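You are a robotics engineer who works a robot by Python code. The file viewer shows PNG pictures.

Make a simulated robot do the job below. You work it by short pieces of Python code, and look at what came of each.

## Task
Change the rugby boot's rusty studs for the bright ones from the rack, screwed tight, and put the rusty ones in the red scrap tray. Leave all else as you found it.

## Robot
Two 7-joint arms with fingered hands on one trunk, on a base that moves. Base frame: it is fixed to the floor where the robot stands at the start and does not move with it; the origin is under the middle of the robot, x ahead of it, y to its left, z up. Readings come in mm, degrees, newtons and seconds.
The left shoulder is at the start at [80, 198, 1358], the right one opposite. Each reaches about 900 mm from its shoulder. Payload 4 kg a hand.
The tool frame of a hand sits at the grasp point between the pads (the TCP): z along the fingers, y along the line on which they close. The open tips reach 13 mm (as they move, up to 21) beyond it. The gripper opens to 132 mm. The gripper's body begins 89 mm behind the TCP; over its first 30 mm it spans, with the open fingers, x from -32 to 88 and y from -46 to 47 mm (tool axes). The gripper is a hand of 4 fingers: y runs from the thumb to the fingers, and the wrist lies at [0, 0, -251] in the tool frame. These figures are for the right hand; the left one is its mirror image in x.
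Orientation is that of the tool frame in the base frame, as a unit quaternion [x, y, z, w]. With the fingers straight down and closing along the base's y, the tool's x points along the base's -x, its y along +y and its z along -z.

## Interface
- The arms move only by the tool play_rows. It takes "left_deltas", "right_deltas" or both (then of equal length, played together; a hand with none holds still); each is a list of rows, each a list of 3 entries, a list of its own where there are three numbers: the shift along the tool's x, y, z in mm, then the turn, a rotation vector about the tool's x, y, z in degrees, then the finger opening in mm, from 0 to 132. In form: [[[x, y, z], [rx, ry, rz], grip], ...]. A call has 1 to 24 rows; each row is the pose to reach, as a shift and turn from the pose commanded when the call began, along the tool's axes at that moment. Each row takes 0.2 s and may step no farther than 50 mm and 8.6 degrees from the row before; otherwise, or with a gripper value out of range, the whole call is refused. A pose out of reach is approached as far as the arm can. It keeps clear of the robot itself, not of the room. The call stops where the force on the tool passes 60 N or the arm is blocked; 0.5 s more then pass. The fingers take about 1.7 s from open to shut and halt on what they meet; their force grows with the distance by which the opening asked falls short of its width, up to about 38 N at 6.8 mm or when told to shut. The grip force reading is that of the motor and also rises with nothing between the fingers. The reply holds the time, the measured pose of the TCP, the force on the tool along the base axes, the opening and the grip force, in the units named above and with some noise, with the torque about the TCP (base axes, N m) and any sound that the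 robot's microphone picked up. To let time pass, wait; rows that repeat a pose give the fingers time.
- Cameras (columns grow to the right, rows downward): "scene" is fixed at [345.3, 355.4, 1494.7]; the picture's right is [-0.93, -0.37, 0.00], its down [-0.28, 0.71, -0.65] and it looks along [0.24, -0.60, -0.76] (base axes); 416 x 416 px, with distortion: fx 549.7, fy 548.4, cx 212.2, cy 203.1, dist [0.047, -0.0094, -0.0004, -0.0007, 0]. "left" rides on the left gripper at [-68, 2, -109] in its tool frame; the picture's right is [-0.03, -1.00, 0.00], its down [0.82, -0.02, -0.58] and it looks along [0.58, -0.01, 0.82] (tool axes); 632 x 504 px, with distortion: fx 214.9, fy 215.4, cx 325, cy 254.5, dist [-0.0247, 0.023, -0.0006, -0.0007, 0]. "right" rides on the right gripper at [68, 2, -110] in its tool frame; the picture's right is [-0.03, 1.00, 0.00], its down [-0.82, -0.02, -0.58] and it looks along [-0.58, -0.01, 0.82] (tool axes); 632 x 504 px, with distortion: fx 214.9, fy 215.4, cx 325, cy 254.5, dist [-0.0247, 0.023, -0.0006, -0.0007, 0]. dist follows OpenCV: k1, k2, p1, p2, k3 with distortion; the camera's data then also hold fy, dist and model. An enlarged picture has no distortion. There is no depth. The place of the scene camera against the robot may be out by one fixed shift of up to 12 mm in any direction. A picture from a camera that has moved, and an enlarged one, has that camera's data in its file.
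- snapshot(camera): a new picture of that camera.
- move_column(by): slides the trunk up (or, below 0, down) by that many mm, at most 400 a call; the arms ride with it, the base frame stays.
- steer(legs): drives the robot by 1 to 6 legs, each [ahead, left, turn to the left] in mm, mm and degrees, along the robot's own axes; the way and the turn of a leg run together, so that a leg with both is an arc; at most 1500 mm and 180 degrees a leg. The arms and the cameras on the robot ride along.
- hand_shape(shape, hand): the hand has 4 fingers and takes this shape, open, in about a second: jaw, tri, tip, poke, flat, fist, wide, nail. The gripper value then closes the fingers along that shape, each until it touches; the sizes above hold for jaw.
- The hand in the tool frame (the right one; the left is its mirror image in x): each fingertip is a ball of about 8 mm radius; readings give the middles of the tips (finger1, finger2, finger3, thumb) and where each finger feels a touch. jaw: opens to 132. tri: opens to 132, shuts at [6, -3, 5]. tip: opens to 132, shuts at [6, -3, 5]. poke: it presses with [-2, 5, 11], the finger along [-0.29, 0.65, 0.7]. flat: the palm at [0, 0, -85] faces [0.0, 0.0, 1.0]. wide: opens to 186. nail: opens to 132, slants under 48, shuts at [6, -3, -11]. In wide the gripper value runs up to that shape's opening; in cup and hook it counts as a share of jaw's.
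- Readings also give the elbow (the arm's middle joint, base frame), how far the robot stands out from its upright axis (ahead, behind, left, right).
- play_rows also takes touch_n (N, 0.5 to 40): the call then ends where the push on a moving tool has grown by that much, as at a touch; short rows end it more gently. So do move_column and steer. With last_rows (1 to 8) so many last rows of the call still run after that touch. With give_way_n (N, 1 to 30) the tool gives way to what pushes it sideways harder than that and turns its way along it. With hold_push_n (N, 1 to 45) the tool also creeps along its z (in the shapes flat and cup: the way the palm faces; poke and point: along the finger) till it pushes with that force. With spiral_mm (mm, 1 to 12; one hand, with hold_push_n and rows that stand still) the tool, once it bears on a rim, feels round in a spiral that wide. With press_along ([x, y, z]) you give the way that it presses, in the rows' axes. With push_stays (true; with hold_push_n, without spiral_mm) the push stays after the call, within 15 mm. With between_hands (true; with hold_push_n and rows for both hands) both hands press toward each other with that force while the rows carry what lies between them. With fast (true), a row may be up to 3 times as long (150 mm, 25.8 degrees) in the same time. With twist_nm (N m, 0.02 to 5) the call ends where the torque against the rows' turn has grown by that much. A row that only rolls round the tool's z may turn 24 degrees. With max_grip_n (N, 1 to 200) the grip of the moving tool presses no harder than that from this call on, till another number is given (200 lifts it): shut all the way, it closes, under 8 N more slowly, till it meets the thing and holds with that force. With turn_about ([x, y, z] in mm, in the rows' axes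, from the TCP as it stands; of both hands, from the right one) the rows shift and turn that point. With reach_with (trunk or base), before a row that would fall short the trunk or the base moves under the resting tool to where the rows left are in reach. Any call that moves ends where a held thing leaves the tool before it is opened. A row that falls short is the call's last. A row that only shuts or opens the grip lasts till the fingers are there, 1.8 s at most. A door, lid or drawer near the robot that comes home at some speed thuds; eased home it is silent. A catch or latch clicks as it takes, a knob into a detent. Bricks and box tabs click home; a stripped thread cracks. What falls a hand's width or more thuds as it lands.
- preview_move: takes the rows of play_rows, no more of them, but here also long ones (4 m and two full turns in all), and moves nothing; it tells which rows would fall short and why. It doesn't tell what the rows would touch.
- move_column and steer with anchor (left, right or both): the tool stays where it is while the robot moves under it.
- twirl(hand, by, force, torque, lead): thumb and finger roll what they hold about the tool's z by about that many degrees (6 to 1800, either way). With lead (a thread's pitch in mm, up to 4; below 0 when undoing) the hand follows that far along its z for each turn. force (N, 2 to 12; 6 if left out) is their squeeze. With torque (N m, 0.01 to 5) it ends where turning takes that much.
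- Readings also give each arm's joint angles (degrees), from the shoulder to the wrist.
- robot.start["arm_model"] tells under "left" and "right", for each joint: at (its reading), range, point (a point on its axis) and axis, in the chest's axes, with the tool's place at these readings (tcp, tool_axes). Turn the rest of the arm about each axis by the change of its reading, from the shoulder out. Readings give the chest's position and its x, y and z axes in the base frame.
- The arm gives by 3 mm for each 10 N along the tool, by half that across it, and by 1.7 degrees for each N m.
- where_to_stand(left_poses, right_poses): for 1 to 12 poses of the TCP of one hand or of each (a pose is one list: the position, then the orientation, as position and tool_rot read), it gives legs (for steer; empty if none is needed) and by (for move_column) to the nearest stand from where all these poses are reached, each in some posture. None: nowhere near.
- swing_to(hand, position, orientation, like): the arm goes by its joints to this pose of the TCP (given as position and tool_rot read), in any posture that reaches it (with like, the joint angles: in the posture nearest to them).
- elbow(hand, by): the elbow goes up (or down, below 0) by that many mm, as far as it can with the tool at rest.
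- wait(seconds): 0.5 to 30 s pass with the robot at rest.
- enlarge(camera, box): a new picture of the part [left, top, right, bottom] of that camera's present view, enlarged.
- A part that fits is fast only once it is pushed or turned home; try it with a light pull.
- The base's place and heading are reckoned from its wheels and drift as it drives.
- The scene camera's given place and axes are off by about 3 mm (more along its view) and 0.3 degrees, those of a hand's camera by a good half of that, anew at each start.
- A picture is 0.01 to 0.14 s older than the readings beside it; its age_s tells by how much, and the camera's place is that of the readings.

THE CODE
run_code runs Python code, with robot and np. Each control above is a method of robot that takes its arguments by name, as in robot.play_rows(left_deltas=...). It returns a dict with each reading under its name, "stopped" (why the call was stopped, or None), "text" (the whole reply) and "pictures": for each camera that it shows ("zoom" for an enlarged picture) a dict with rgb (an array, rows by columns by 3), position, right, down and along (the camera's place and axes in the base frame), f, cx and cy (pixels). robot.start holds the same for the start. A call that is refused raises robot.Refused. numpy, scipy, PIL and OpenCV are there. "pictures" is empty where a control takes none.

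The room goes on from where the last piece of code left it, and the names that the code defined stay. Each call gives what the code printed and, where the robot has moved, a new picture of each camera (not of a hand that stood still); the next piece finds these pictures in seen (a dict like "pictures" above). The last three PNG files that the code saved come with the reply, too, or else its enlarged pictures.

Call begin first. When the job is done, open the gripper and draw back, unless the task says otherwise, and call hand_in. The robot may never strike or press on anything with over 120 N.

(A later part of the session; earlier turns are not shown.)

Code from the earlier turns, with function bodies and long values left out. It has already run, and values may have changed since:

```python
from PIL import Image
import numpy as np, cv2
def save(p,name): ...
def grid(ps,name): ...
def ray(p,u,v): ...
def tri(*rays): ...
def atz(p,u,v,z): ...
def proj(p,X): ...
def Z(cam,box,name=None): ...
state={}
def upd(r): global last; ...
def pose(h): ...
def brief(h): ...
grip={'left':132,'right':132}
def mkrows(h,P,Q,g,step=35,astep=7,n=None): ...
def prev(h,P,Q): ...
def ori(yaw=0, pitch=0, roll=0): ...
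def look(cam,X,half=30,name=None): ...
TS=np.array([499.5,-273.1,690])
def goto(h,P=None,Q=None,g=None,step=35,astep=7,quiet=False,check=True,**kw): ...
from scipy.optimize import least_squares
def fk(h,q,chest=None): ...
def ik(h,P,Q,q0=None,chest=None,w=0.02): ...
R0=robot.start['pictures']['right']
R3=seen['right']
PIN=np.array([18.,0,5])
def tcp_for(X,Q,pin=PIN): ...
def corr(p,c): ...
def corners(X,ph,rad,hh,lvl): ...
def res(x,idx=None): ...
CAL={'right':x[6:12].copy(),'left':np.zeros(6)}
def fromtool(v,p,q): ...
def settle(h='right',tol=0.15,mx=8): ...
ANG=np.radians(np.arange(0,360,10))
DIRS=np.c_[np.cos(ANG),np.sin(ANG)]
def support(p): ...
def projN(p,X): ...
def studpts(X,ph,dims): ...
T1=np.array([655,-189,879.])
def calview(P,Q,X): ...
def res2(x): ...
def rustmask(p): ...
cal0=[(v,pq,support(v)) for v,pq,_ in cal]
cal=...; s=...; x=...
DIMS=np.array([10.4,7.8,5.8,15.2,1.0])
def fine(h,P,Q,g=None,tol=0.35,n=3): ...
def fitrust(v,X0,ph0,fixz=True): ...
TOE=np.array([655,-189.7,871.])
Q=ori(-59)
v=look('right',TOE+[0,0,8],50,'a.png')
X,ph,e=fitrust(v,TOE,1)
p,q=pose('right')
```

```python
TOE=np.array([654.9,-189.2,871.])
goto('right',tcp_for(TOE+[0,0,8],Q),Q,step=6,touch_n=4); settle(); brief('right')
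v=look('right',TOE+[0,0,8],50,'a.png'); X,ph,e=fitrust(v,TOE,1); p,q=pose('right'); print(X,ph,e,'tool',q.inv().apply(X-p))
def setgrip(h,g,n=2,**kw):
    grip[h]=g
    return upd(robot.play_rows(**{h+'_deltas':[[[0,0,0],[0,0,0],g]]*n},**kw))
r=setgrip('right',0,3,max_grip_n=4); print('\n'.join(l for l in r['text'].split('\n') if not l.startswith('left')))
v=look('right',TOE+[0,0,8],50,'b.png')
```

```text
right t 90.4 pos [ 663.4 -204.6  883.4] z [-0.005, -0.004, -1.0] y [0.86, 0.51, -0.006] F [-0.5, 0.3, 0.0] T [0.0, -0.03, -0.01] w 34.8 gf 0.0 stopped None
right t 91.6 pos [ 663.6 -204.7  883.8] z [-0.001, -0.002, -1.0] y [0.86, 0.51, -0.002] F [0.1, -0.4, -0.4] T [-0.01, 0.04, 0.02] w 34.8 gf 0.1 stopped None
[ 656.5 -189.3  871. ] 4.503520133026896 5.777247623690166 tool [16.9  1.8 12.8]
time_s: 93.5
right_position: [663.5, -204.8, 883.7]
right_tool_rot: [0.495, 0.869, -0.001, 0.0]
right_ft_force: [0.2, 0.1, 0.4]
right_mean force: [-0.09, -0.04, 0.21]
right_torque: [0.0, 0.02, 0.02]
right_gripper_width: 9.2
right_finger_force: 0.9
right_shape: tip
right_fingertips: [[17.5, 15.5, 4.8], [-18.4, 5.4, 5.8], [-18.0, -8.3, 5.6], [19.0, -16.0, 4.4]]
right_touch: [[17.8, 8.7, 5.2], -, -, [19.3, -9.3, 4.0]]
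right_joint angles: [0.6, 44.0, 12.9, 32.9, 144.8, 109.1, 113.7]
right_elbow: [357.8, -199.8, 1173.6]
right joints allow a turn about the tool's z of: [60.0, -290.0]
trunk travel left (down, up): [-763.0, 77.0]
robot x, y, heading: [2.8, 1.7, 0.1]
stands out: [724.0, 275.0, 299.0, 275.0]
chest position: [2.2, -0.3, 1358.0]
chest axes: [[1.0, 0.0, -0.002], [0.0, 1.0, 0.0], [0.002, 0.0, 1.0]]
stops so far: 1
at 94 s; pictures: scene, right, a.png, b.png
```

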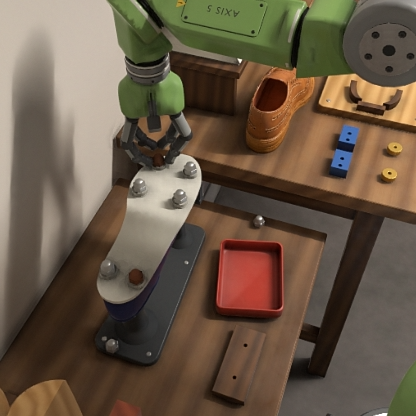

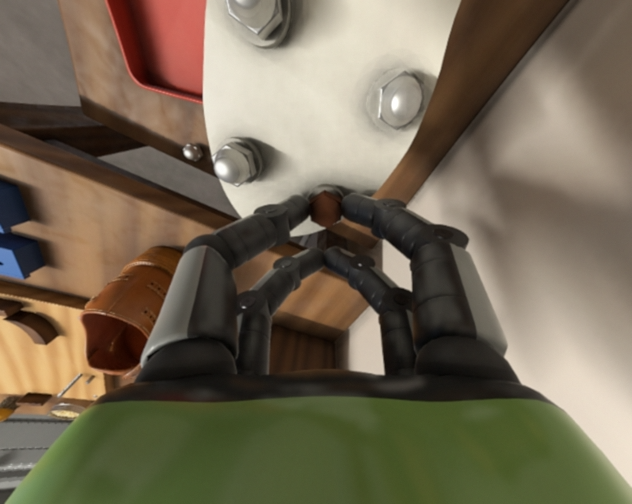

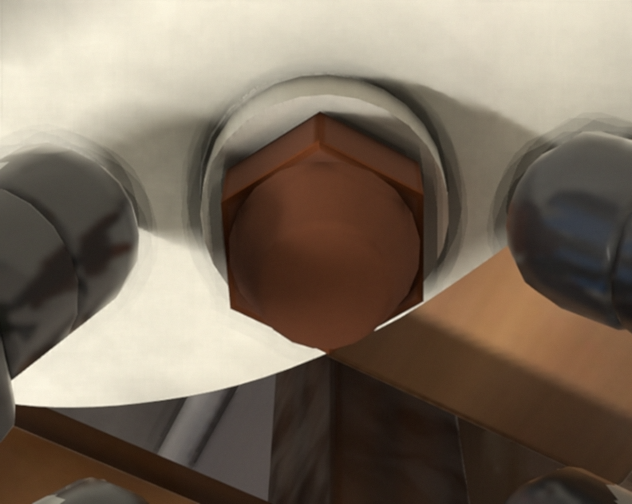

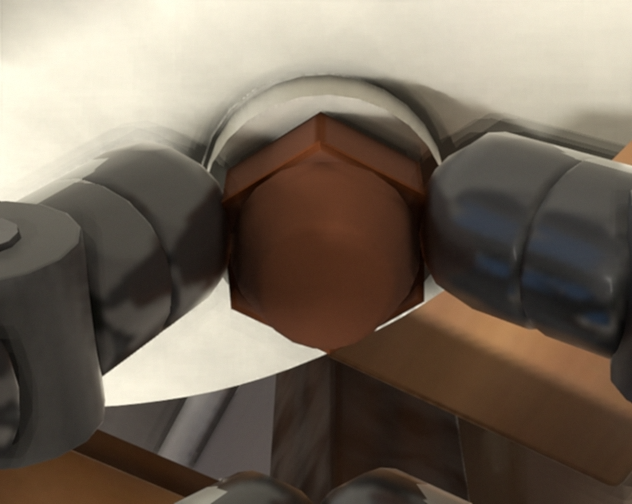

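```python
def rt(r,h='right'):
    o='left' if h=='right' else 'right'
    print('\n'.join(l for l in r['text'].split('\n') if not l.startswith((o,'chest','trunk','robot x','stands','right_elbow','left_elbow'))))
r=upd(robot.twirl(hand='right',by=-15,force=10)); rt(r)
v=look('right',TOE+[0,0,8],50,'a.png')
```

```text
time_s: 104.6
right_position: [664.2, -203.9, 884.7]
right_tool_rot: [0.385, 0.923, -0.002, 0.002]
right_ft_force: [2.2, 2.2, 0.9]
right_mean force: [0.46, 0.78, 0.24]
right_torque: [-0.02, -0.02, -0.04]
right_gripper_width: 15.4
right_finger_force: 0.0
right_shape: tip
right_fingertips: [[17.6, 18.8, 5.4], [-17.9, 15.0, 4.8], [-17.9, -15.1, 5.6], [19.2, -16.9, 5.5]]
right_touch: [[18.8, 12.8, 6.8], -, -, -]
right_joint angles: [0.6, 43.2, 14.3, 32.3, 144.9, 108.9, 99.9]
stops so far: 1
fingers rolled: -15.0
strokes: 1
at 105 s; pictures: scene, right, a.png
```

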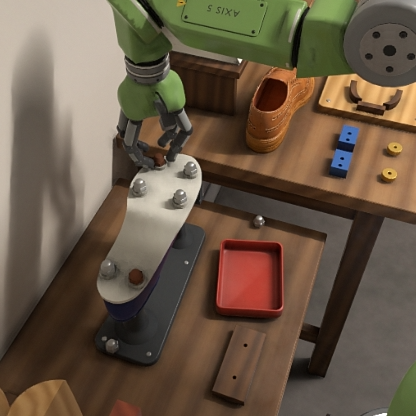

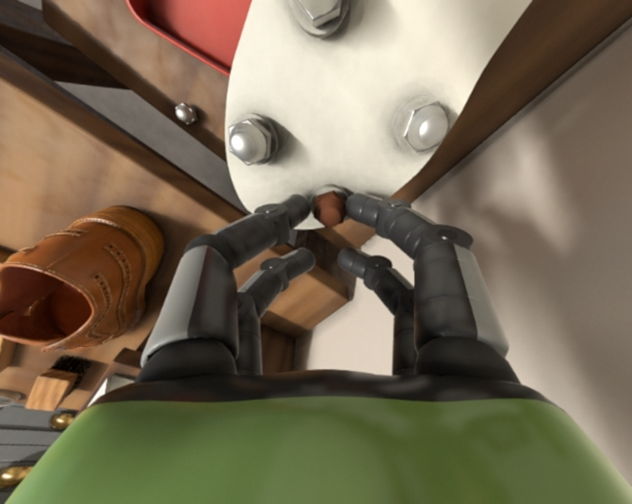

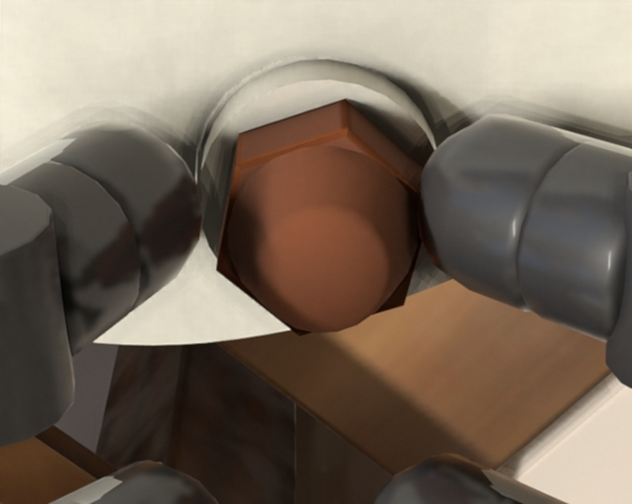

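```python
setgrip('right',32,max_grip_n=200)
Q=ori(-58.5)
fine('right',tcp_for(TOE+[0,0,7.7],Q),Q)
r=setgrip('right',0,3,max_grip_n=200); rt(r)
def turn(h,deg,lead=0,step=4,pin=None,**kw):
    pin=PIN if pin is None else pin
    n=int(np.ceil(abs(deg)/step))
    rows=[[[0,0,lead*i/n],[0,0,deg*i/n],grip[h]] for i in range(1,n+1)]
    return upd(robot.play_rows(**{h+'_deltas':rows},turn_about=[float(a) for a in pin],**kw))
def yawof(h='right'):
    y=pose(h)[1].as_matrix()[:,1]; return np.degrees(np.arctan2(-y[0],y[1]))
def pinpos(h='right',pin=None):
    p,q=pose(h); return p+q.apply(PIN if pin is None else pin)
def st(h='right'):
    print('yaw %.1f'%yawof(h),'pin',pinpos(h),'F',state[h+'_ft_force'],'T',state[h+'_torque'],'gf',state[h+'_finger_force'],'tips',state[h+'_fingertips'][0],state[h+'_fingertips'][3],'touch',last.get(h+'_touch'),last['stopped'])
for i in range(4):
    turn('right',-4,step=2); st()
v=look('right',TOE+[0,0,8],50,'a.png')
```

```text
right t 110.0 pos [ 665.  -204.8  882.7] z [0.005, 0.002, -1.0] y [0.854, 0.52, 0.005] F [-0.3, -0.1, 0.5] T [-0.03, -0.02, 0.0] w 30.8 gf 0.0 stopped None
time_s: 111.7
right_position: [664.1, -205.9, 883.2]
right_tool_rot: [0.49, 0.872, 0.002, 0.002]
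right_ft_force: [-0.9, -0.1, 0.0]
right_mean force: [-0.1, -0.24, -0.04]
right_torque: [-0.04, -0.05, 0.04]
right_gripper_width: 8.9
right_finger_force: 38.2
right_shape: tip
right_fingertips: [[18.0, 14.4, 3.7], [-18.5, 4.6, 4.8], [-18.2, -4.0, 4.1], [19.5, -14.3, 4.9]]
right_touch: [[17.6, 8.9, 4.9], -, -, [19.0, -9.1, 5.7]]
right_joint angles: [0.7, 43.7, 12.7, 33.5, 145.0, 108.9, 112.9]
right joints allow a turn about the tool's z of: [60.0, -290.0]
stops so far: 1
yaw -54.7 pin [ 655.5 -190.3  877.7] F [1.0, -1.4, -0.4] T [0.06, -0.32, -0.16] gf 37.8 tips [17.7, 13.6, 5.2] [19.9, -12.5, 3.8] touch [[20.1, 11.0, 10.8], None, None, [19.1, -8.8, 5.3]] None
yaw -51.2 pin [ 656.3 -189.6  879. ] F [2.1, -2.1, -1.0] T [0.05, -0.36, -0.29] gf 38.3 tips [17.7, 13.6, 5.2] [19.9, -12.5, 3.8] touch [[19.7, 11.6, 12.3], None, None, [19.9, -9.6, 4.3]] None
yaw -47.0 pin [ 655.3 -189.9  879.3] F [2.8, -2.3, -0.1] T [0.09, -0.37, -0.34] gf 37.9 tips [17.7, 13.6, 5.2] [19.9, -12.5, 3.8] touch [[19.3, 11.5, 11.8], None, None, [18.6, -9.2, 4.4]] None
yaw -43.1 pin [ 654.5 -189.4  878.3] F [2.8, -1.8, -0.2] T [0.19, -0.38, -0.32] gf 38.2 tips [17.7, 13.6, 5.2] [19.9, -12.5, 3.8] touch [[18.6, 12.0, 11.6], None, None, [18.4, -8.8, 3.8]] None
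at 116 s; pictures: scene, right, a.png
```

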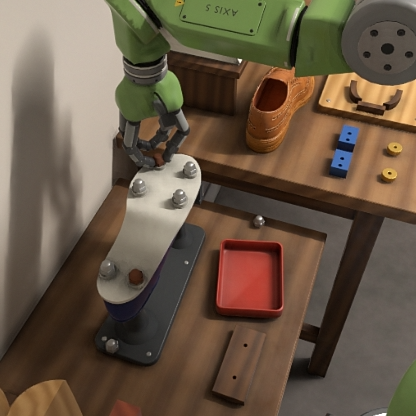

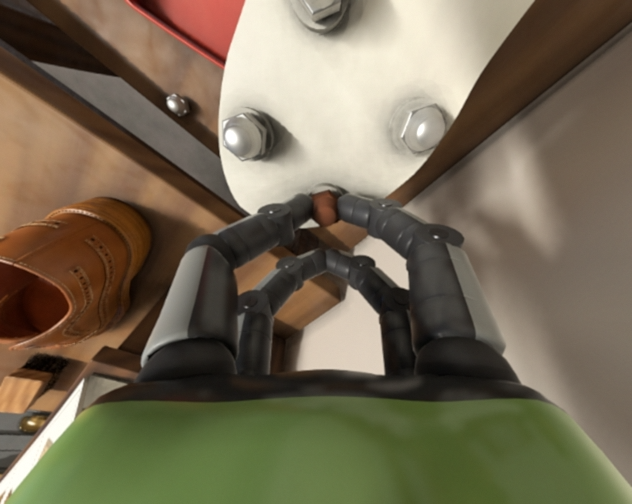

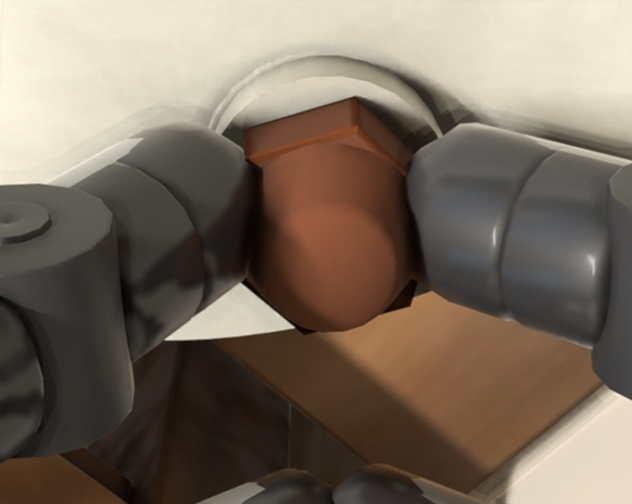

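```python
setgrip('right',32)
Q=ori(-58.5)
fine('right',tcp_for(TOE+[0,0,25],Q),Q)
v=look('right',TOE+[0,0,8],50,'a.png'); X,ph,e=fitrust(v,TOE,1); print(X,ph,e)
fine('right',tcp_for(TOE+[0,0,9.7],Q),Q)
r=setgrip('right',0,3); st()
for i in range(6):
    turn('right',-4,step=2); st()
v=look('right',TOE+[0,0,8],50,'b.png')
```

```text
right t 122.6 pos [ 665.3 -205.1  900. ] z [0.001, 0.002, -1.0] y [0.852, 0.524, 0.002] F [-0.2, -0.3, -0.8] T [-0.01, -0.01, 0.01] w 32.8 gf 0.0 stopped None
[ 655.8 -188.2  871. ] 1.6695350896287977 0.11070268254475837
right t 127.8 pos [ 663.6 -204.4  885.9] z [0.006, -0.001, -1.0] y [0.853, 0.522, 0.005] F [0.3, 0.1, -0.5] T [0.0, 0.0, 0.03] w 32.8 gf 0.0 stopped None
yaw -58.7 pin [ 655.8 -188.2  880.8] F [0.0, 0.8, 1.3] T [0.0, 0.05, -0.01] gf 37.5 tips [18.2, 13.9, 4.1] [18.5, -14.1, 4.7] touch [[17.5, 9.2, 6.5], None, None, [18.5, -8.8, 6.5]] None
yaw -55.0 pin [ 654.5 -189.6  883.6] F [-4.1, 0.7, 6.0] T [0.16, -0.09, -0.14] gf 38.1 tips [18.4, 10.8, 2.8] [18.9, -10.0, 2.4] touch [[20.3, 9.1, 10.7], None, None, [18.4, -5.9, 4.8]] None
yaw -50.9 pin [ 656.3 -188.7  883.7] F [-2.2, -1.8, 4.5] T [0.15, -0.16, -0.12] gf 38.0 tips [18.4, 10.8, 2.8] [18.9, -10.0, 2.4] touch [[19.9, 9.3, 11.0], None, None, [17.2, -5.7, 4.0]] None
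yaw -47.0 pin [ 655.5 -189.6  883.2] F [-3.1, -0.2, 5.8] T [0.2, -0.16, -0.08] gf 37.2 tips [18.4, 10.8, 2.8] [18.9, -10.0, 2.4] touch [[20.2, 8.7, 11.5], None, None, [18.2, -5.8, 3.9]] None
yaw -42.9 pin [ 655.3 -189.4  884.8] F [-2.8, -0.5, 5.4] T [0.19, -0.14, -0.08] gf 38.3 tips [18.4, 10.8, 2.8] [18.9, -10.0, 2.4] touch [[20.4, 9.1, 11.5], None, None, [18.5, -5.9, 4.1]] None
yaw -38.6 pin [ 655.6 -189.4  884. ] F [-4.0, -1.8, 4.7] T [0.2, -0.07, -0.04] gf 38.2 tips [18.4, 10.8, 2.8] [18.9, -10.0, 2.4] touch [[18.6, 8.9, 11.6], None, None, [18.0, -6.1, 3.3]] None
yaw -34.7 pin [ 655.8 -189.2  885.5] F [-3.7, -1.5, 5.1] T [0.21, -0.03, -0.02] gf 38.0 tips [18.4, 10.8, 2.8] [18.9, -10.0, 2.4] touch [[18.1, 9.1, 12.1], None, None, [17.8, -5.1, 4.4]] None
at 134 s; pictures: scene, right, a.png, b.png
```

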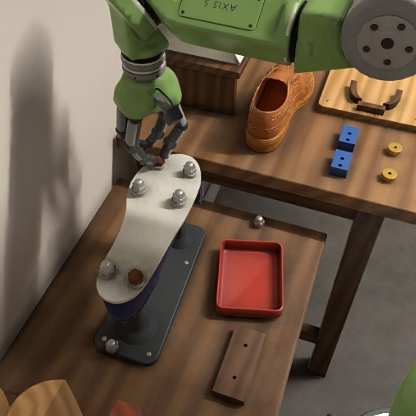

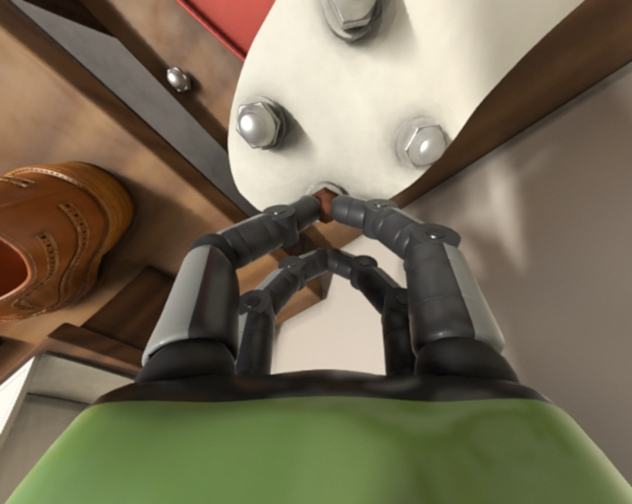

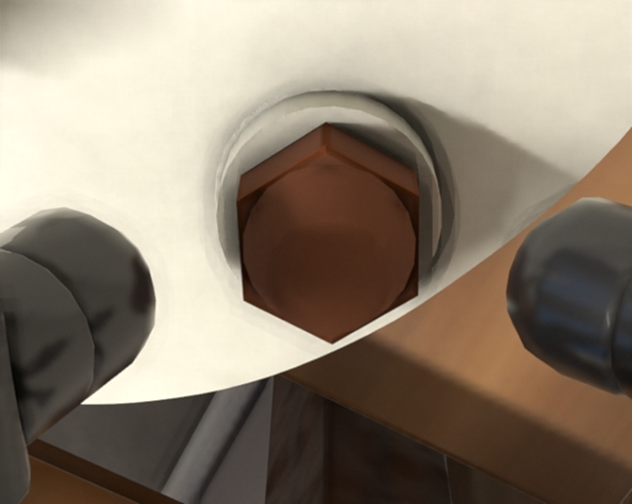

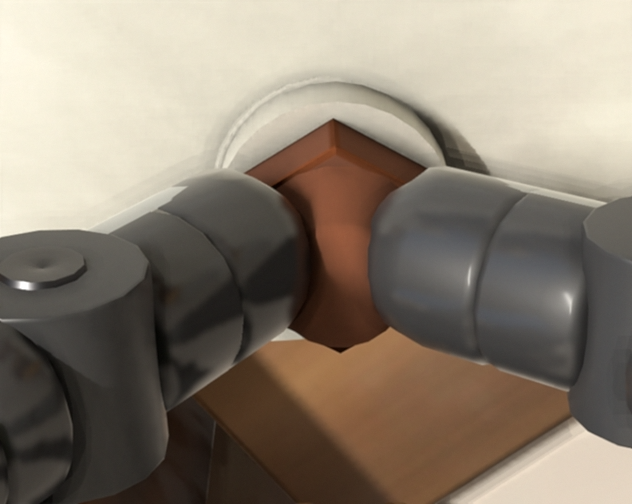

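```python
def rel(h,d,**kw):
    # shift in base axes, relative to the commanded pose
    q=pose(h)[1]; dd=q.inv().apply(np.array(d,float)); n=kw.pop('n',max(1,int(np.ceil(np.linalg.norm(d)/8)))); hold=kw.pop('hold',0)
    rows=[[(dd*i/n).tolist(),[0,0,0],grip[h]] for i in range(1,n+1)]; rows+= [rows[-1]]*hold
    return upd(robot.play_rows(**{h+'_deltas':rows},**kw))
def meanF(h='right',s=0.6):
    r=upd(robot.wait(seconds=s)); return np.array(r.get(h+'_mean force',r[h+'_ft_force']))
def toyaw(h,yaw,X,pin=None):
    # swing round the pin axis with open fingers, then correct the place
    d=yaw-yawof(h)
    while abs(d)>3:
        dd=np.clip(d,-180,180); turn(h,-dd,step=8,pin=pin); d-=dd
    Q=ori(yaw); goto(h,tcp_for(X,Q,PIN if pin is None else pin),Q,quiet=True,check=False)
    settle(h,mx=3)
    if np.linalg.norm(pinpos(h,pin)-X)>0.8: goto(h,tcp_for(X,Q,PIN if pin is None else pin),Q,quiet=True,check=False)
setgrip('right',30,max_grip_n=200)
toyaw('right',-94.7,TOE+[0,0,8.5]); st()
v=look('right',TOE+[0,0,8],50,'a.png')
setgrip('right',0,3,max_grip_n=10); st()
for i in range(3):
    turn('right',-40,lead=-0.11,step=8); st()
v=look('right',TOE+[0,0,8],50,'b.png')
f0=meanF(); rel('right',[0,0,2]); print(f0,meanF()); st(); rel('right',[0,0,-2])
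```

```text
yaw -94.6 pin [ 655.7 -189.5  880.2] F [-0.5, -0.5, -1.5] T [0.01, 0.0, -0.01] gf 0.1 tips [18.2, 23.0, 4.6] [18.0, -23.0, 4.5] touch None None
yaw -94.6 pin [ 655.5 -189.4  879.5] F [-0.3, 0.1, 0.0] T [-0.01, 0.02, -0.01] gf 9.4 tips [17.9, 15.7, 5.1] [18.7, -14.0, 5.1] touch [[18.1, 9.3, 4.9], None, None, [17.9, -7.5, 5.3]] None
yaw -54.7 pin [ 655.4 -188.7  878.6] F [-0.9, -1.0, 0.6] T [-0.03, -0.01, 0.03] gf 10.0 tips [17.9, 15.3, 5.3] [18.7, -14.0, 5.1] touch [[19.9, 9.6, 4.7], None, None, [18.1, -8.6, 4.6]] None
yaw -14.5 pin [ 655.5 -189.   879.4] F [0.4, -3.8, -0.9] T [-0.06, 0.01, 0.02] gf 9.8 tips [17.9, 15.3, 5.3] [18.7, -14.0, 5.1] touch [[18.6, 8.8, 4.8], None, None, [18.3, -9.0, 4.2]] None
yaw 25.3 pin [ 655.  -189.4  879.6] F [-0.6, -3.4, -1.3] T [-0.03, 0.0, 0.06] gf 10.1 tips [17.9, 15.3, 5.3] [19.0, -14.0, 5.4] touch [[19.7, 9.2, 5.4], None, None, [18.0, -9.2, 5.1]] None
[-0.6 -3.6 -0.1] [ 0.4 -3.4 -1.8]
yaw 25.3 pin [ 655.9 -188.8  880.1] F [0.1, -2.8, -2.5] T [0.0, 0.0, 0.05] gf 9.9 tips [17.9, 15.3, 5.3] [19.0, -14.0, 5.4] touch [[19.1, 8.8, 4.8], None, None, [18.3, -8.5, 5.4]] None
at 149 s; pictures: scene, right, a.png, b.png
```

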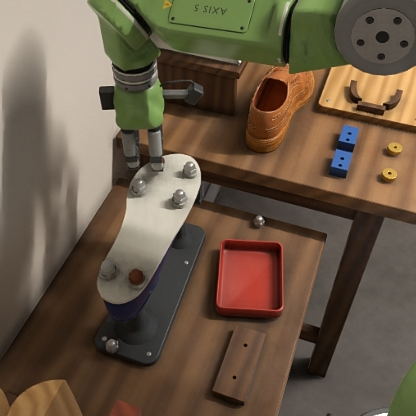

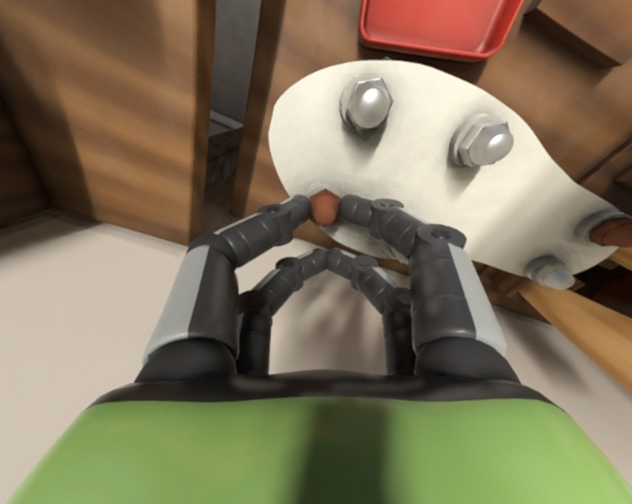

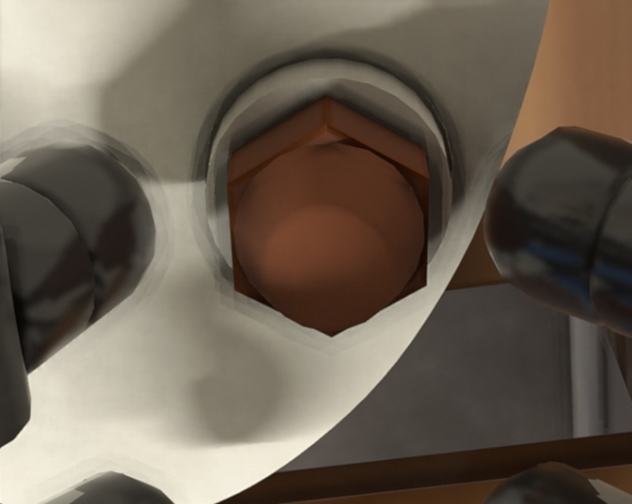

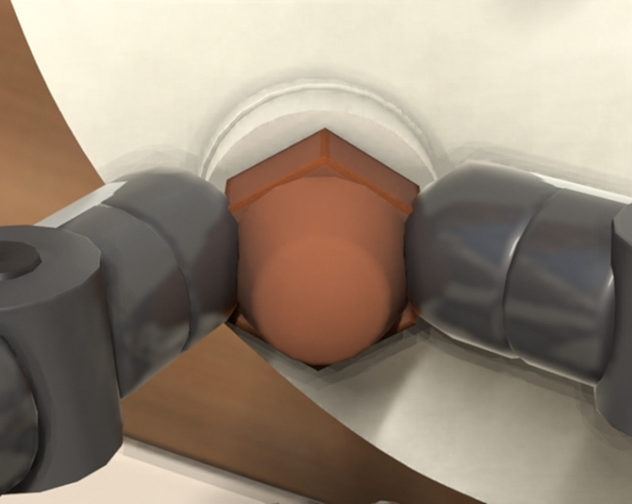

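```python
def rustz(X0,ph):
    v=look('right',X0+[0,0,8],45)
    X,p_,e=fitrust(v,X0,ph,fixz=False)
    return X,p_,e,v
def pull(h='right',d=3.5):
    f0=meanF(h,0.5); z0=pinpos(h)[2]; rel(h,[0,0,d],hold=1); f1=meanF(h,0.5); return f1[2]-f0[2],pinpos(h)[2]-z0
turned=144.
def unstroke(X,y0,deg,zc,pitch=1.0,gf=10):
    setgrip('right',30,max_grip_n=200)
    toyaw('right',y0,np.r_[X[:2],zc])
    Xs,ph,e,v=rustz(np.r_[X[:2],zc-8],0)
    setgrip('right',0,3,max_grip_n=gf)
    t=np.array(state['right_fingertips']); pin=np.array([18.3,(t[0,1]+t[3,1])/2,5])
    turn('right',-deg,lead=-pitch*deg/360,step=8,pin=pin); F=state['right_ft_force']; T=state['right_torque']
    df,dz=pull()
    print('seen',Xs,'ph %.1f e %.2f'%(ph,e),'pin',pin,'F',F,'T',T,'pull %.1f dz %.1f'%(df,dz),last.get('right_touch'))
    return df
for i in range(4):
    df=unstroke(TOE,-94.7,120,879+turned/360*1.0); turned+=120
    if df>-1.2: print('free?'); break
    rel('right',[0,0,-3.5])
v=look('right',TOE+[0,0,8],50,'b.png')
```

```text
seen [ 657.4 -187.6  871.4] ph 22.1 e 0.06 pin [18.3  0.9  5. ] F [-0.9, -1.5, 0.2] T [-0.02, -0.04, 0.03] pull -4.3 dz 2.0 [[18.7, 10.6, 5.3], None, None, [18.9, -8.8, 4.8]]
seen [ 657.  -188.3  869.9] ph 21.1 e 0.06 pin [18.3  0.9  5. ] F [-4.4, -1.1, 0.0] T [-0.02, -0.02, -0.04] pull -3.1 dz 1.4 [[19.7, 9.2, 5.5], None, None, [17.3, -8.5, 5.2]]
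seen [ 657.5 -188.8  871.2] ph 19.2 e 0.05 pin [18.3  2.8  5. ] F [-4.0, -1.3, -0.7] T [-0.03, 0.02, -0.01] pull -4.9 dz 2.1 [[19.2, 11.2, 5.1], None, None, [17.9, -7.9, 4.9]]
seen [ 657.5 -187.1  871.7] ph 18.9 e 0.06 pin [18.3  1.2  5. ] F [-2.5, -0.3, -0.3] T [0.01, 0.0, -0.03] pull 1.5 dz 5.8 [[17.9, 8.8, 7.0], None, None, [18.6, -7.0, 8.2]]
free?
at 206 s; pictures: scene, right, b.png
```

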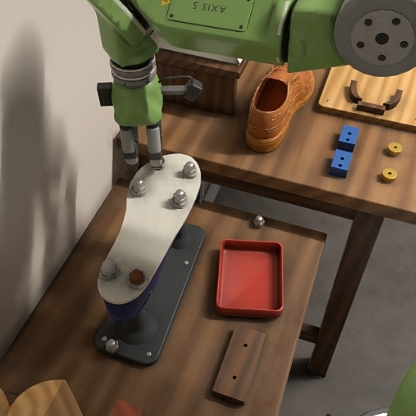

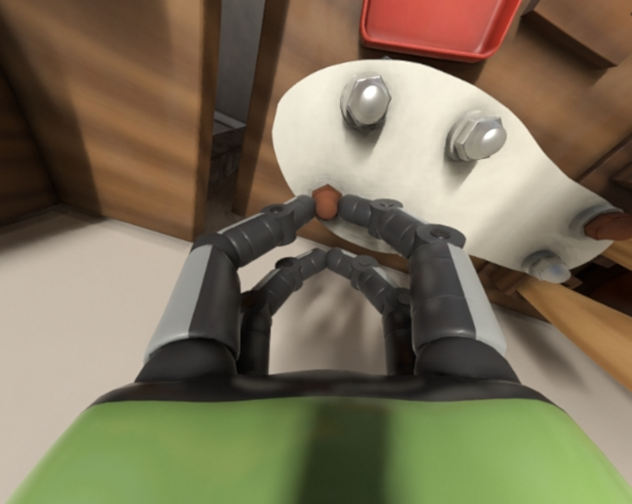

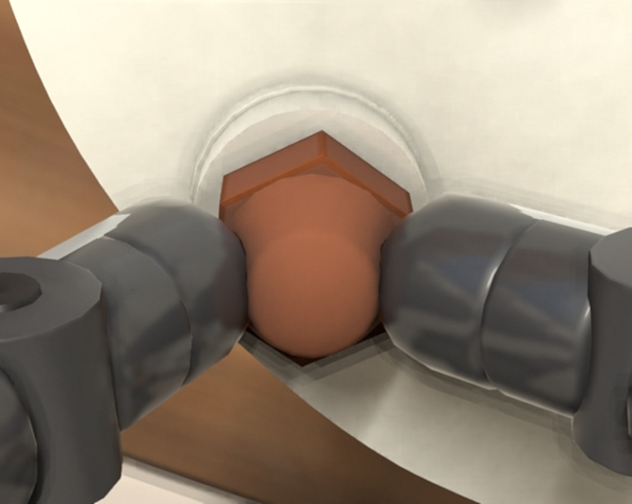

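```python
setgrip('right',32,max_grip_n=200)
rel('right',[0,0,40])
goto('right',[600,-188,935],ori(0,25),g=80,quiet=True)
goto('right',[590,-200,915],ori(8,50),g=80); settle()
v=look('right',TOE+[0,0,6],26,'a.png'); print(fitrust(v,TOE,20,fixz=False))
```

```text
Traceback (most recent call last):
  File "code33", line 5, in <module>
    goto('right',[590,-200,915],ori(8,50),g=80); settle()
    ~~~~^^^^^^^^^^^^^^^^^^^^^^^^^^^^^^^^^^^^^^^
  File "code14", line 8, in goto
    if 'every row is in reach' not in t: raise RuntimeError(t)
                                         ^^^^^^^^^^^^^^^^^^^^^
RuntimeError: right hand would fall short: row 7, 8 (row 7: joint 5 at its end (1 is at the shoulder); short by 4.0 mm and 4.0 degrees; another posture of the arm reaches the last pose; with reach_with the robot looks for a place from which the rows are in reach)
right fingertips at the last pose, as now bent (base frame): [[576.0, -155.0, 897.0], [599.0, -150.0, 925.0], [612.0, -246.0, 925.0], [589.0, -249.0, 897.0]]
at 211 s; pictures: scene, right
```

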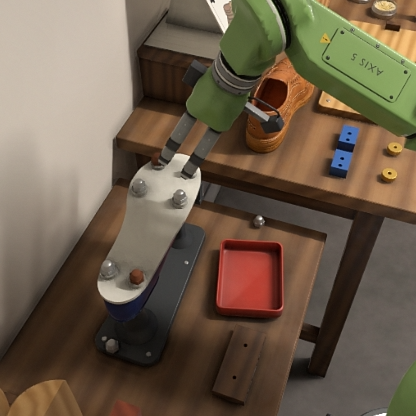

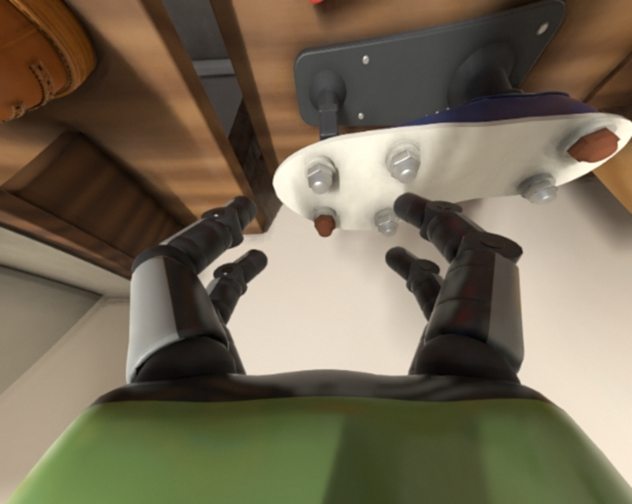

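```python
goto('right',[590,-188,922],ori(0,37),g=80); settle()
v=look('right',TOE+[0,0,6],26,'a.png'); print(fitrust(v,TOE,20,fixz=False))
vv=cal0[5][0]; print('before',fitrust(vv,TOE,0,fixz=False), 'now')
for w in (vv,v):
    sup=support(w)
    f=lambda y: ((projN(w,studpts(np.r_[TOE[0],y[0],y[1]],y[2],DIMS))@DIRS.T).max(0)-sup)*0.07
    print(min((least_squares(f,[TOE[1],871,d]) for d in(0,20,40)),key=lambda s:s.cost).x)
```

```text
right t 211.9 pos [ 589.8 -188.7  921. ] z [0.605, 0.001, -0.797] y [0.003, 1.0, 0.003] F [0.5, 0.2, -0.3] T [-0.01, -0.02, -0.02] w 79.4 gf 0.0 stopped None
(array([ 654.6, -187.5,  872. ]), np.float64(16.552310130369996), np.float64(0.15492125840153165))
before (array([ 657.2, -187.7,  869.5]), np.float64(1.0882292557582076), np.float64(0.039000486565230655)) now
[-187.7  870.7    1.3]
[-187.4  871.8   17.7]
at 213 s; pictures: scene, right, a.png
```

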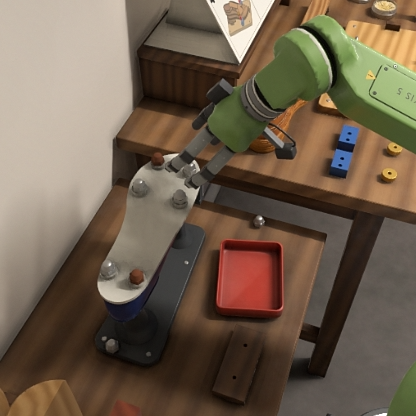

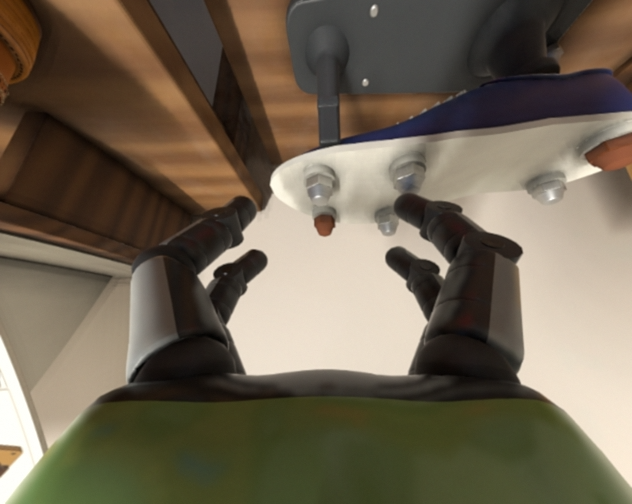

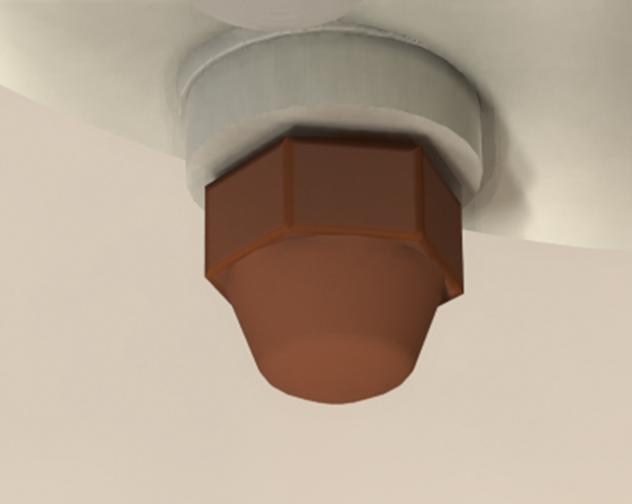

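```python
goto('right',[640,-190,935],ori(-20,10),g=30,quiet=True)
TOE=np.array([655.4,-189.0,871.])
Q=ori(-102); goto('right',tcp_for(TOE+[0,0,30],Q),Q,quiet=True); 
y0=-102.5
def unstroke(X,y0,deg,zc,pitch=0.8,gf=10,dpull=3):
    if grip['right']<25: setgrip('right',30,max_grip_n=200)
    toyaw('right',y0,np.r_[X[:2],zc])
    Xs,ph,e,v=rustz(np.r_[X[:2],zc-7],0)
    setgrip('right',0,3,max_grip_n=gf)
    t=np.array(state['right_fingertips']); pin=np.array([18.3,(t[0,1]+t[3,1])/2,5])
    turn('right',-deg,lead=-pitch*deg/360,step=8,pin=pin); F=state['right_ft_force']; T=state['right_torque']
    df,dz=pull(d=dpull)
    print('seen',Xs,'ph %.1f e %.2f'%(ph,e),'pin',pin,'F',F,'T',T,'pull %.1f dz %.1f'%(df,dz),last.get('right_touch'))
    return df,ph,e
for i in range(5):
    df,ph,e=unstroke(TOE,y0,120,max(878.5,875.8+turned/360*0.8)); turned+=120
    if e<0.2: y0+=((ph-1-y0+30)%60-30)
    if df>-1.2: print('free?'); break
    rel('right',[0,0,-3])
print(turned,y0)
v=look('right',TOE+[0,0,8],50,'b.png')
```

```text
seen [ 657.4 -187.   872.6] ph 18.3 e 0.06 pin [18.3  0.6  5. ] F [-1.9, -2.5, 0.9] T [-0.05, 0.02, 0.01] pull -2.0 dz 2.0 [[19.0, 9.6, 4.7], None, None, [19.1, -9.7, 5.1]]
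seen [ 655.3 -186.9  872.2] ph 15.1 e 0.06 pin [18.3  1.2  5. ] F [-0.6, -1.9, 2.3] T [0.07, 0.04, 0.01] pull -4.3 dz -0.5 [[17.6, 11.4, 10.1], None, None, [18.9, -7.3, 4.3]]
seen [ 656.4 -188.   873.8] ph 20.9 e 0.06 pin [18.3  1.3  5. ] F [-0.7, -2.7, 1.1] T [0.05, -0.01, -0.01] pull -3.2 dz 0.9 [[17.6, 11.9, 10.5], None, None, [19.6, -7.8, 5.7]]
seen [ 656.2 -188.   873.5] ph 18.9 e 0.05 pin [18.3  1.6  5. ] F [-0.3, 0.2, -0.2] T [0.09, -0.01, -0.05] pull -3.5 dz 0.9 [[18.0, 12.5, 8.6], None, None, [18.0, -6.8, 5.2]]
seen [ 655.9 -188.8  873.2] ph 17.4 e 0.06 pin [18.3  2.   5. ] F [-5.0, -0.3, 0.0] T [0.0, 0.03, -0.04] pull -2.7 dz 1.3 [[18.6, 11.2, 4.1], None, None, [18.2, -8.5, 5.7]]
1224.0 -103.586492335593
at 289 s; pictures: scene, right, b.png
```

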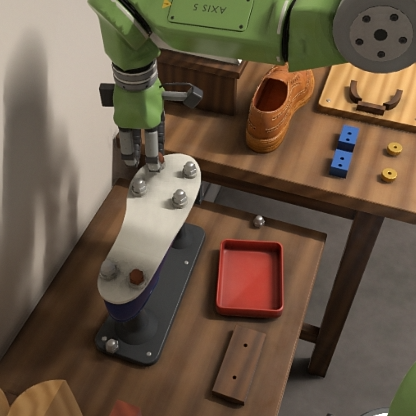

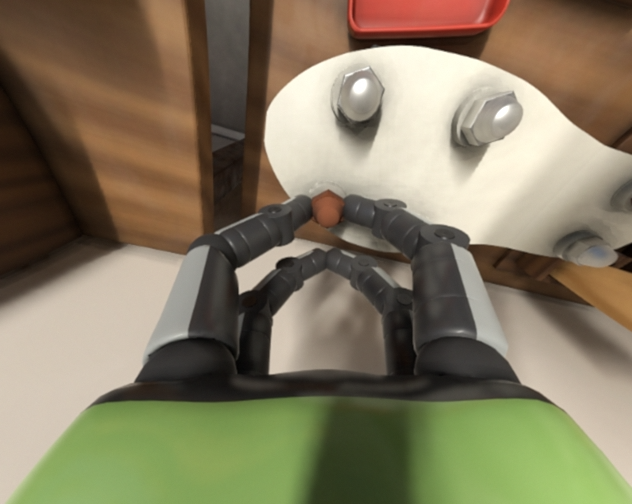

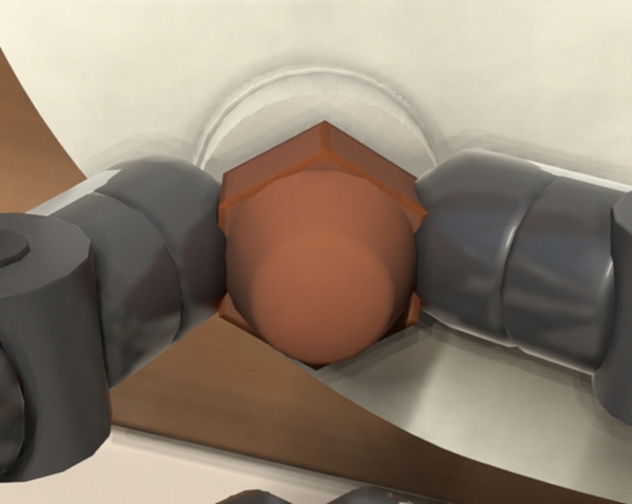

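```python
TOE=np.array([655.8,-188.6,871.])
for i in range(6):
    df,ph,e=unstroke(TOE,y0,120,max(879.5,876.6+turned/360*0.8)); turned+=120
    if e<0.2: y0+=((ph-1-y0+30)%60-30)
    if df>-1.2: print('free?'); break
    rel('right',[0,0,-3])
print(turned,y0)
v=look('right',TOE+[0,0,8],50,'b.png')
```

```text
seen [ 656.3 -187.8  874.4] ph 14.5 e 0.06 pin [18.3  0.5  5. ] F [-3.5, -2.1, -0.2] T [-0.04, -0.01, 0.01] pull -2.0 dz 2.0 [[18.9, 9.5, 3.4], None, None, [18.0, -8.4, 5.1]]
seen [ 657.4 -187.   875. ] ph 13.0 e 0.05 pin [18.3 -0.5  5. ] F [-2.0, -1.7, -0.2] T [-0.01, -0.01, 0.02] pull -0.6 dz 2.1 [[17.7, 9.6, 5.2], None, None, [17.9, -9.5, 5.6]]
free?
1464.0 -107.9740687094183
at 318 s; pictures: scene, right, b.png
```

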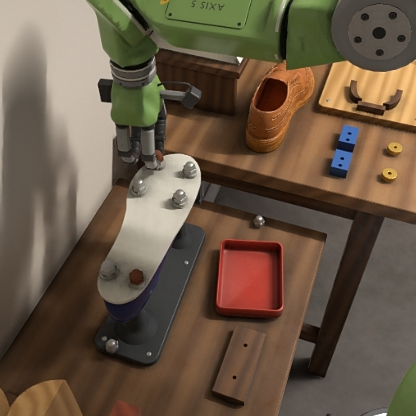

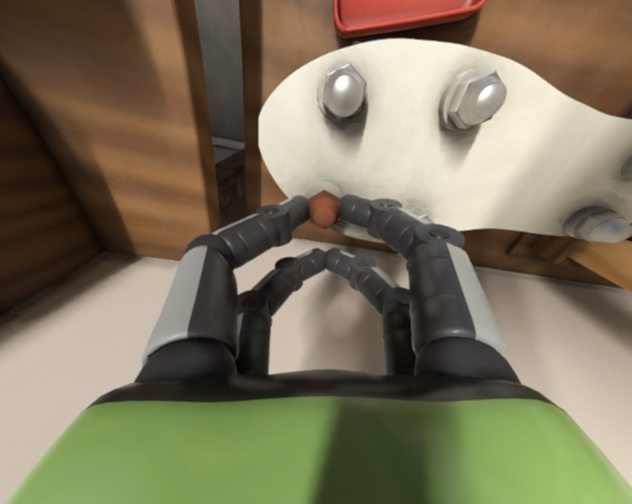

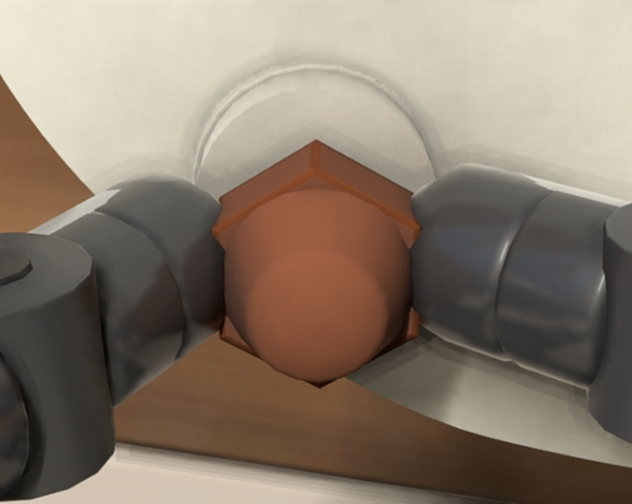

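```python
print(meanF(s=1.0)); st()
rel('right',[0,0,3],hold=1); print(meanF(s=1.0)); st()
v=look('right',TOE+[0,0,12],50,'b.png')
```

```text
[-0.2  0.1 -0.6]
yaw 13.4 pin [ 656.6 -189.2  882.6] F [0.3, 0.8, -0.2] T [-0.01, 0.02, 0.03] gf 10.3 tips [17.6, 13.7, 4.9] [17.0, -15.1, 5.2] touch [[17.9, 8.8, 4.9], None, None, [18.6, -9.1, 4.9]] None
[ 0.3  0.3 -0.5]
yaw 13.4 pin [ 656.1 -189.1  886.2] F [0.2, -0.4, -0.6] T [-0.01, 0.02, 0.0] gf 10.0 tips [17.6, 13.7, 4.9] [17.0, -15.1, 5.2] touch [[17.6, 9.2, 5.2], None, None, [17.9, -9.4, 4.6]] None
at 321 s; pictures: scene, right, b.png
```

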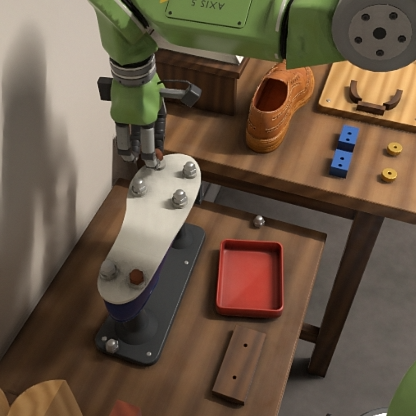

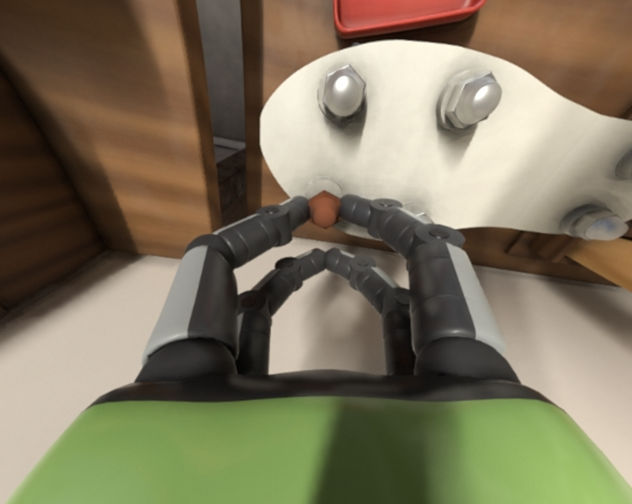

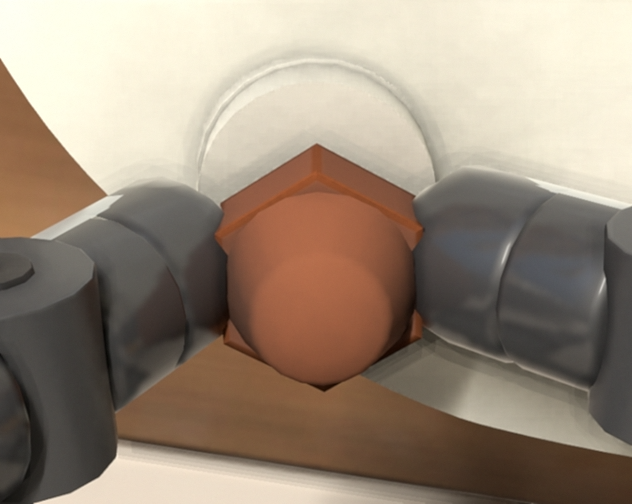

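```python
p,q=pose('right'); X,ph,e=fitrust(v,np.r_[TOE[:2],881],13,fixz=False); print('in hand',q.inv().apply(X-p),ph,e)
REF=v
rel('right',[0,0,30]); settle()
v=look('right',TOE,40,'a.png'); holeviews=[v]
Q=ori(0)
goto('right',tcp_for([640,-189,925],Q),Q,quiet=True); settle()
goto('right',tcp_for([485,-165,915],Q),Q,quiet=True)
goto('right',tcp_for([485,-165,760],Q),Q); settle(); st()
```

```text
in hand [17.2  0.5  9.7] 13.38202504916687 0.20820049024687887
  ! right_touch: [[18.9, 8.8, 5.0], -, -, [19.4, -9.4, 4.2]]
  ! right_touch: [[19.4, 9.0, 4.9], -, -, [18.8, -8.8, 5.3]]
  ! right_touch: [[19.3, 8.9, 4.3], -, -, [19.0, -9.7, 5.2]]
right t 328.6 pos [ 501.  -164.1  763.6] z [-0.012, -0.004, -1.0] y [-0.006, 1.0, -0.004] F [-0.9, -0.2, -0.4] T [0.01, 0.0, -0.02] w 9.5 gf 9.8 stopped None
yaw 0.3 pin [ 482.6 -164.1  759. ] F [0.2, 0.8, -0.1] T [0.0, 0.01, 0.0] gf 10.2 tips [17.6, 13.7, 4.9] [19.3, -14.5, 5.6] touch [[18.6, 8.8, 5.2], None, None, [19.4, -9.4, 5.9]] None
at 330 s; pictures: scene, right, a.png
```

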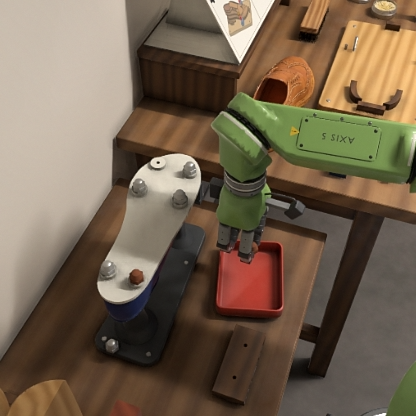

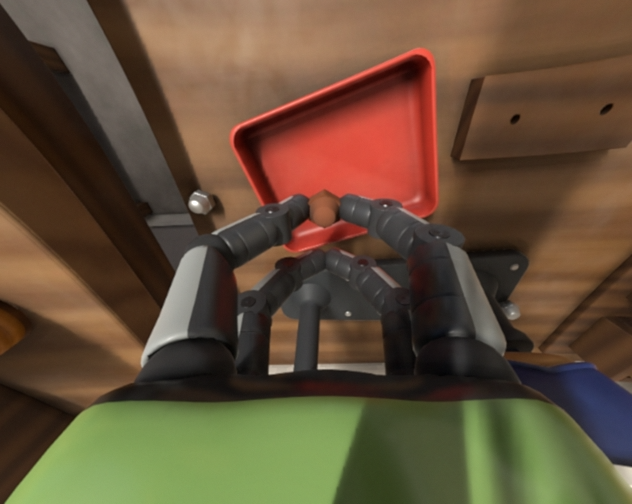

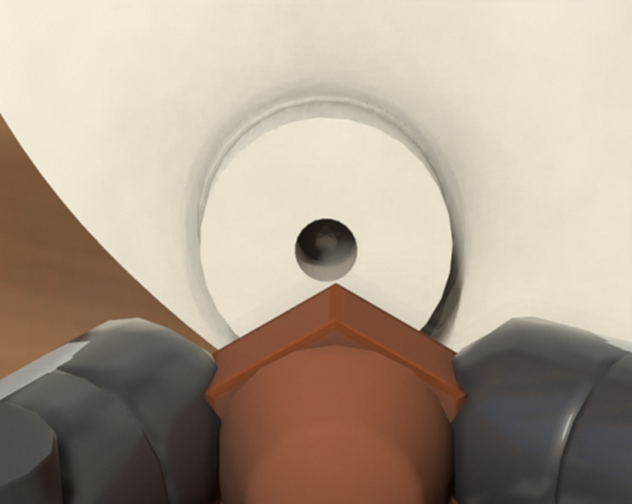

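```python
P4=seen['right']
print('hole',atz(holeviews[0],326,250,871))
for n,a,b in (('c1',(233,135),(229,156)),('c2',(428,50),(358,102)),('c3',(436,210),(375,194)),('c4',(292,250),(279,218))):
    print(n,tri(ray(P4,*a),ray(R3,*b)))
print('rack h1',tri(ray(P4,515.5,118.5),ray(R3,425.5,142),ray(R0,395.5,203.3)))
print('rack h2',tri(ray(P4,607,108),ray(R3,480,139),ray(R0,416,202)))
vt=look('right',TS,30,'a.png')
```

```text
hole [ 655.2 -188.   871. ]
c1 (array([ 449. , -227.3,  704. ]), array([1.2, 1.2]))
c2 (array([407.1, -99.6, 695.7]), array([1.6, 1.6]))
c3 (array([507.5, -68.6, 703.7]), array([0.2, 0.2]))
c4 (array([ 541.6, -194.4,  710.5]), array([1.1, 1.1]))
rack h1 (array([440. , -39. , 705.8]), array([4.4, 6.2, 8.3]))
rack h2 (array([434.5,   0.9, 716. ]), array([ 7.2, 10.3, 10.9]))
at 330 s; pictures: a.png
```

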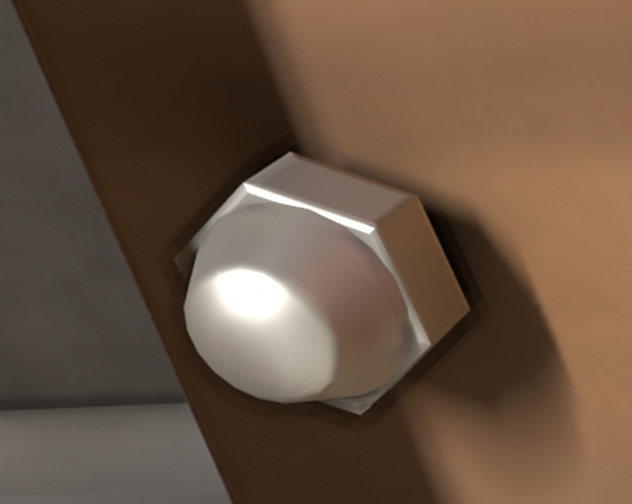

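```python
def goto(h,P=None,Q=None,g=None,step=35,astep=7,quiet=False,check=True,**kw):
    if g is not None: grip[h]=g
    p,q=pose(h)
    P=p if P is None else np.array(P,float); Q=q if Q is None else Q
    if check and (np.linalg.norm(P-p)>30 or (q.inv()*Q).magnitude()>0.2):
        t=robot.preview_move(**{h+'_deltas':mkrows(h,P,Q,grip[h],n=8)})['text']
        if 'every row is in reach' not in t: raise RuntimeError(t)
    while True:
        rows=mkrows(h,P,Q,grip[h],step,astep)
        r=upd(robot.play_rows(**{h+'_deltas':rows[:24]},**kw))
        for l in r['text'].split('\n'):
            if 'reach' in l or 'sound' in l or 'hear' in l: print('  !',l)
        if r['stopped']: print('  STOP',r['stopped'])
        if r['stopped'] or len(rows)<=24: break
    if not quiet: brief(h)
    return r
Q=ori(15)
fine('right',tcp_for([463,-165,712],Q),Q,tol=1.5)
r=rel('right',[0,0,-30],n=15,touch_n=1.5); st(); print(meanF())
v=look('right',pinpos(),50,'a.png')
```

```text
right t 334.3 pos [ 480.5 -160.5  716.2] z [0.004, 0.001, -1.0] y [-0.264, 0.965, -0.001] F [0.1, 0.0, -0.3] T [-0.06, 0.01, 0.02] w 9.5 gf 9.9 stopped None
yaw 15.3 pin [ 463.8 -164.9  692.5] F [-0.2, -0.1, 0.3] T [-0.01, -0.01, -0.01] gf 9.8 tips [17.6, 13.7, 4.9] [17.9, -14.5, 5.5] touch [[18.2, 8.8, 4.4], None, None, [17.7, -9.0, 5.0]] stopped in row 11 (right hand): the force on the tool changed by as much as was asked; the commanded pose now lies on the row's line, as far along as the tool got
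[-0.1 -0.2 -0.5]
at 338 s; pictures: scene, right, a.png
```

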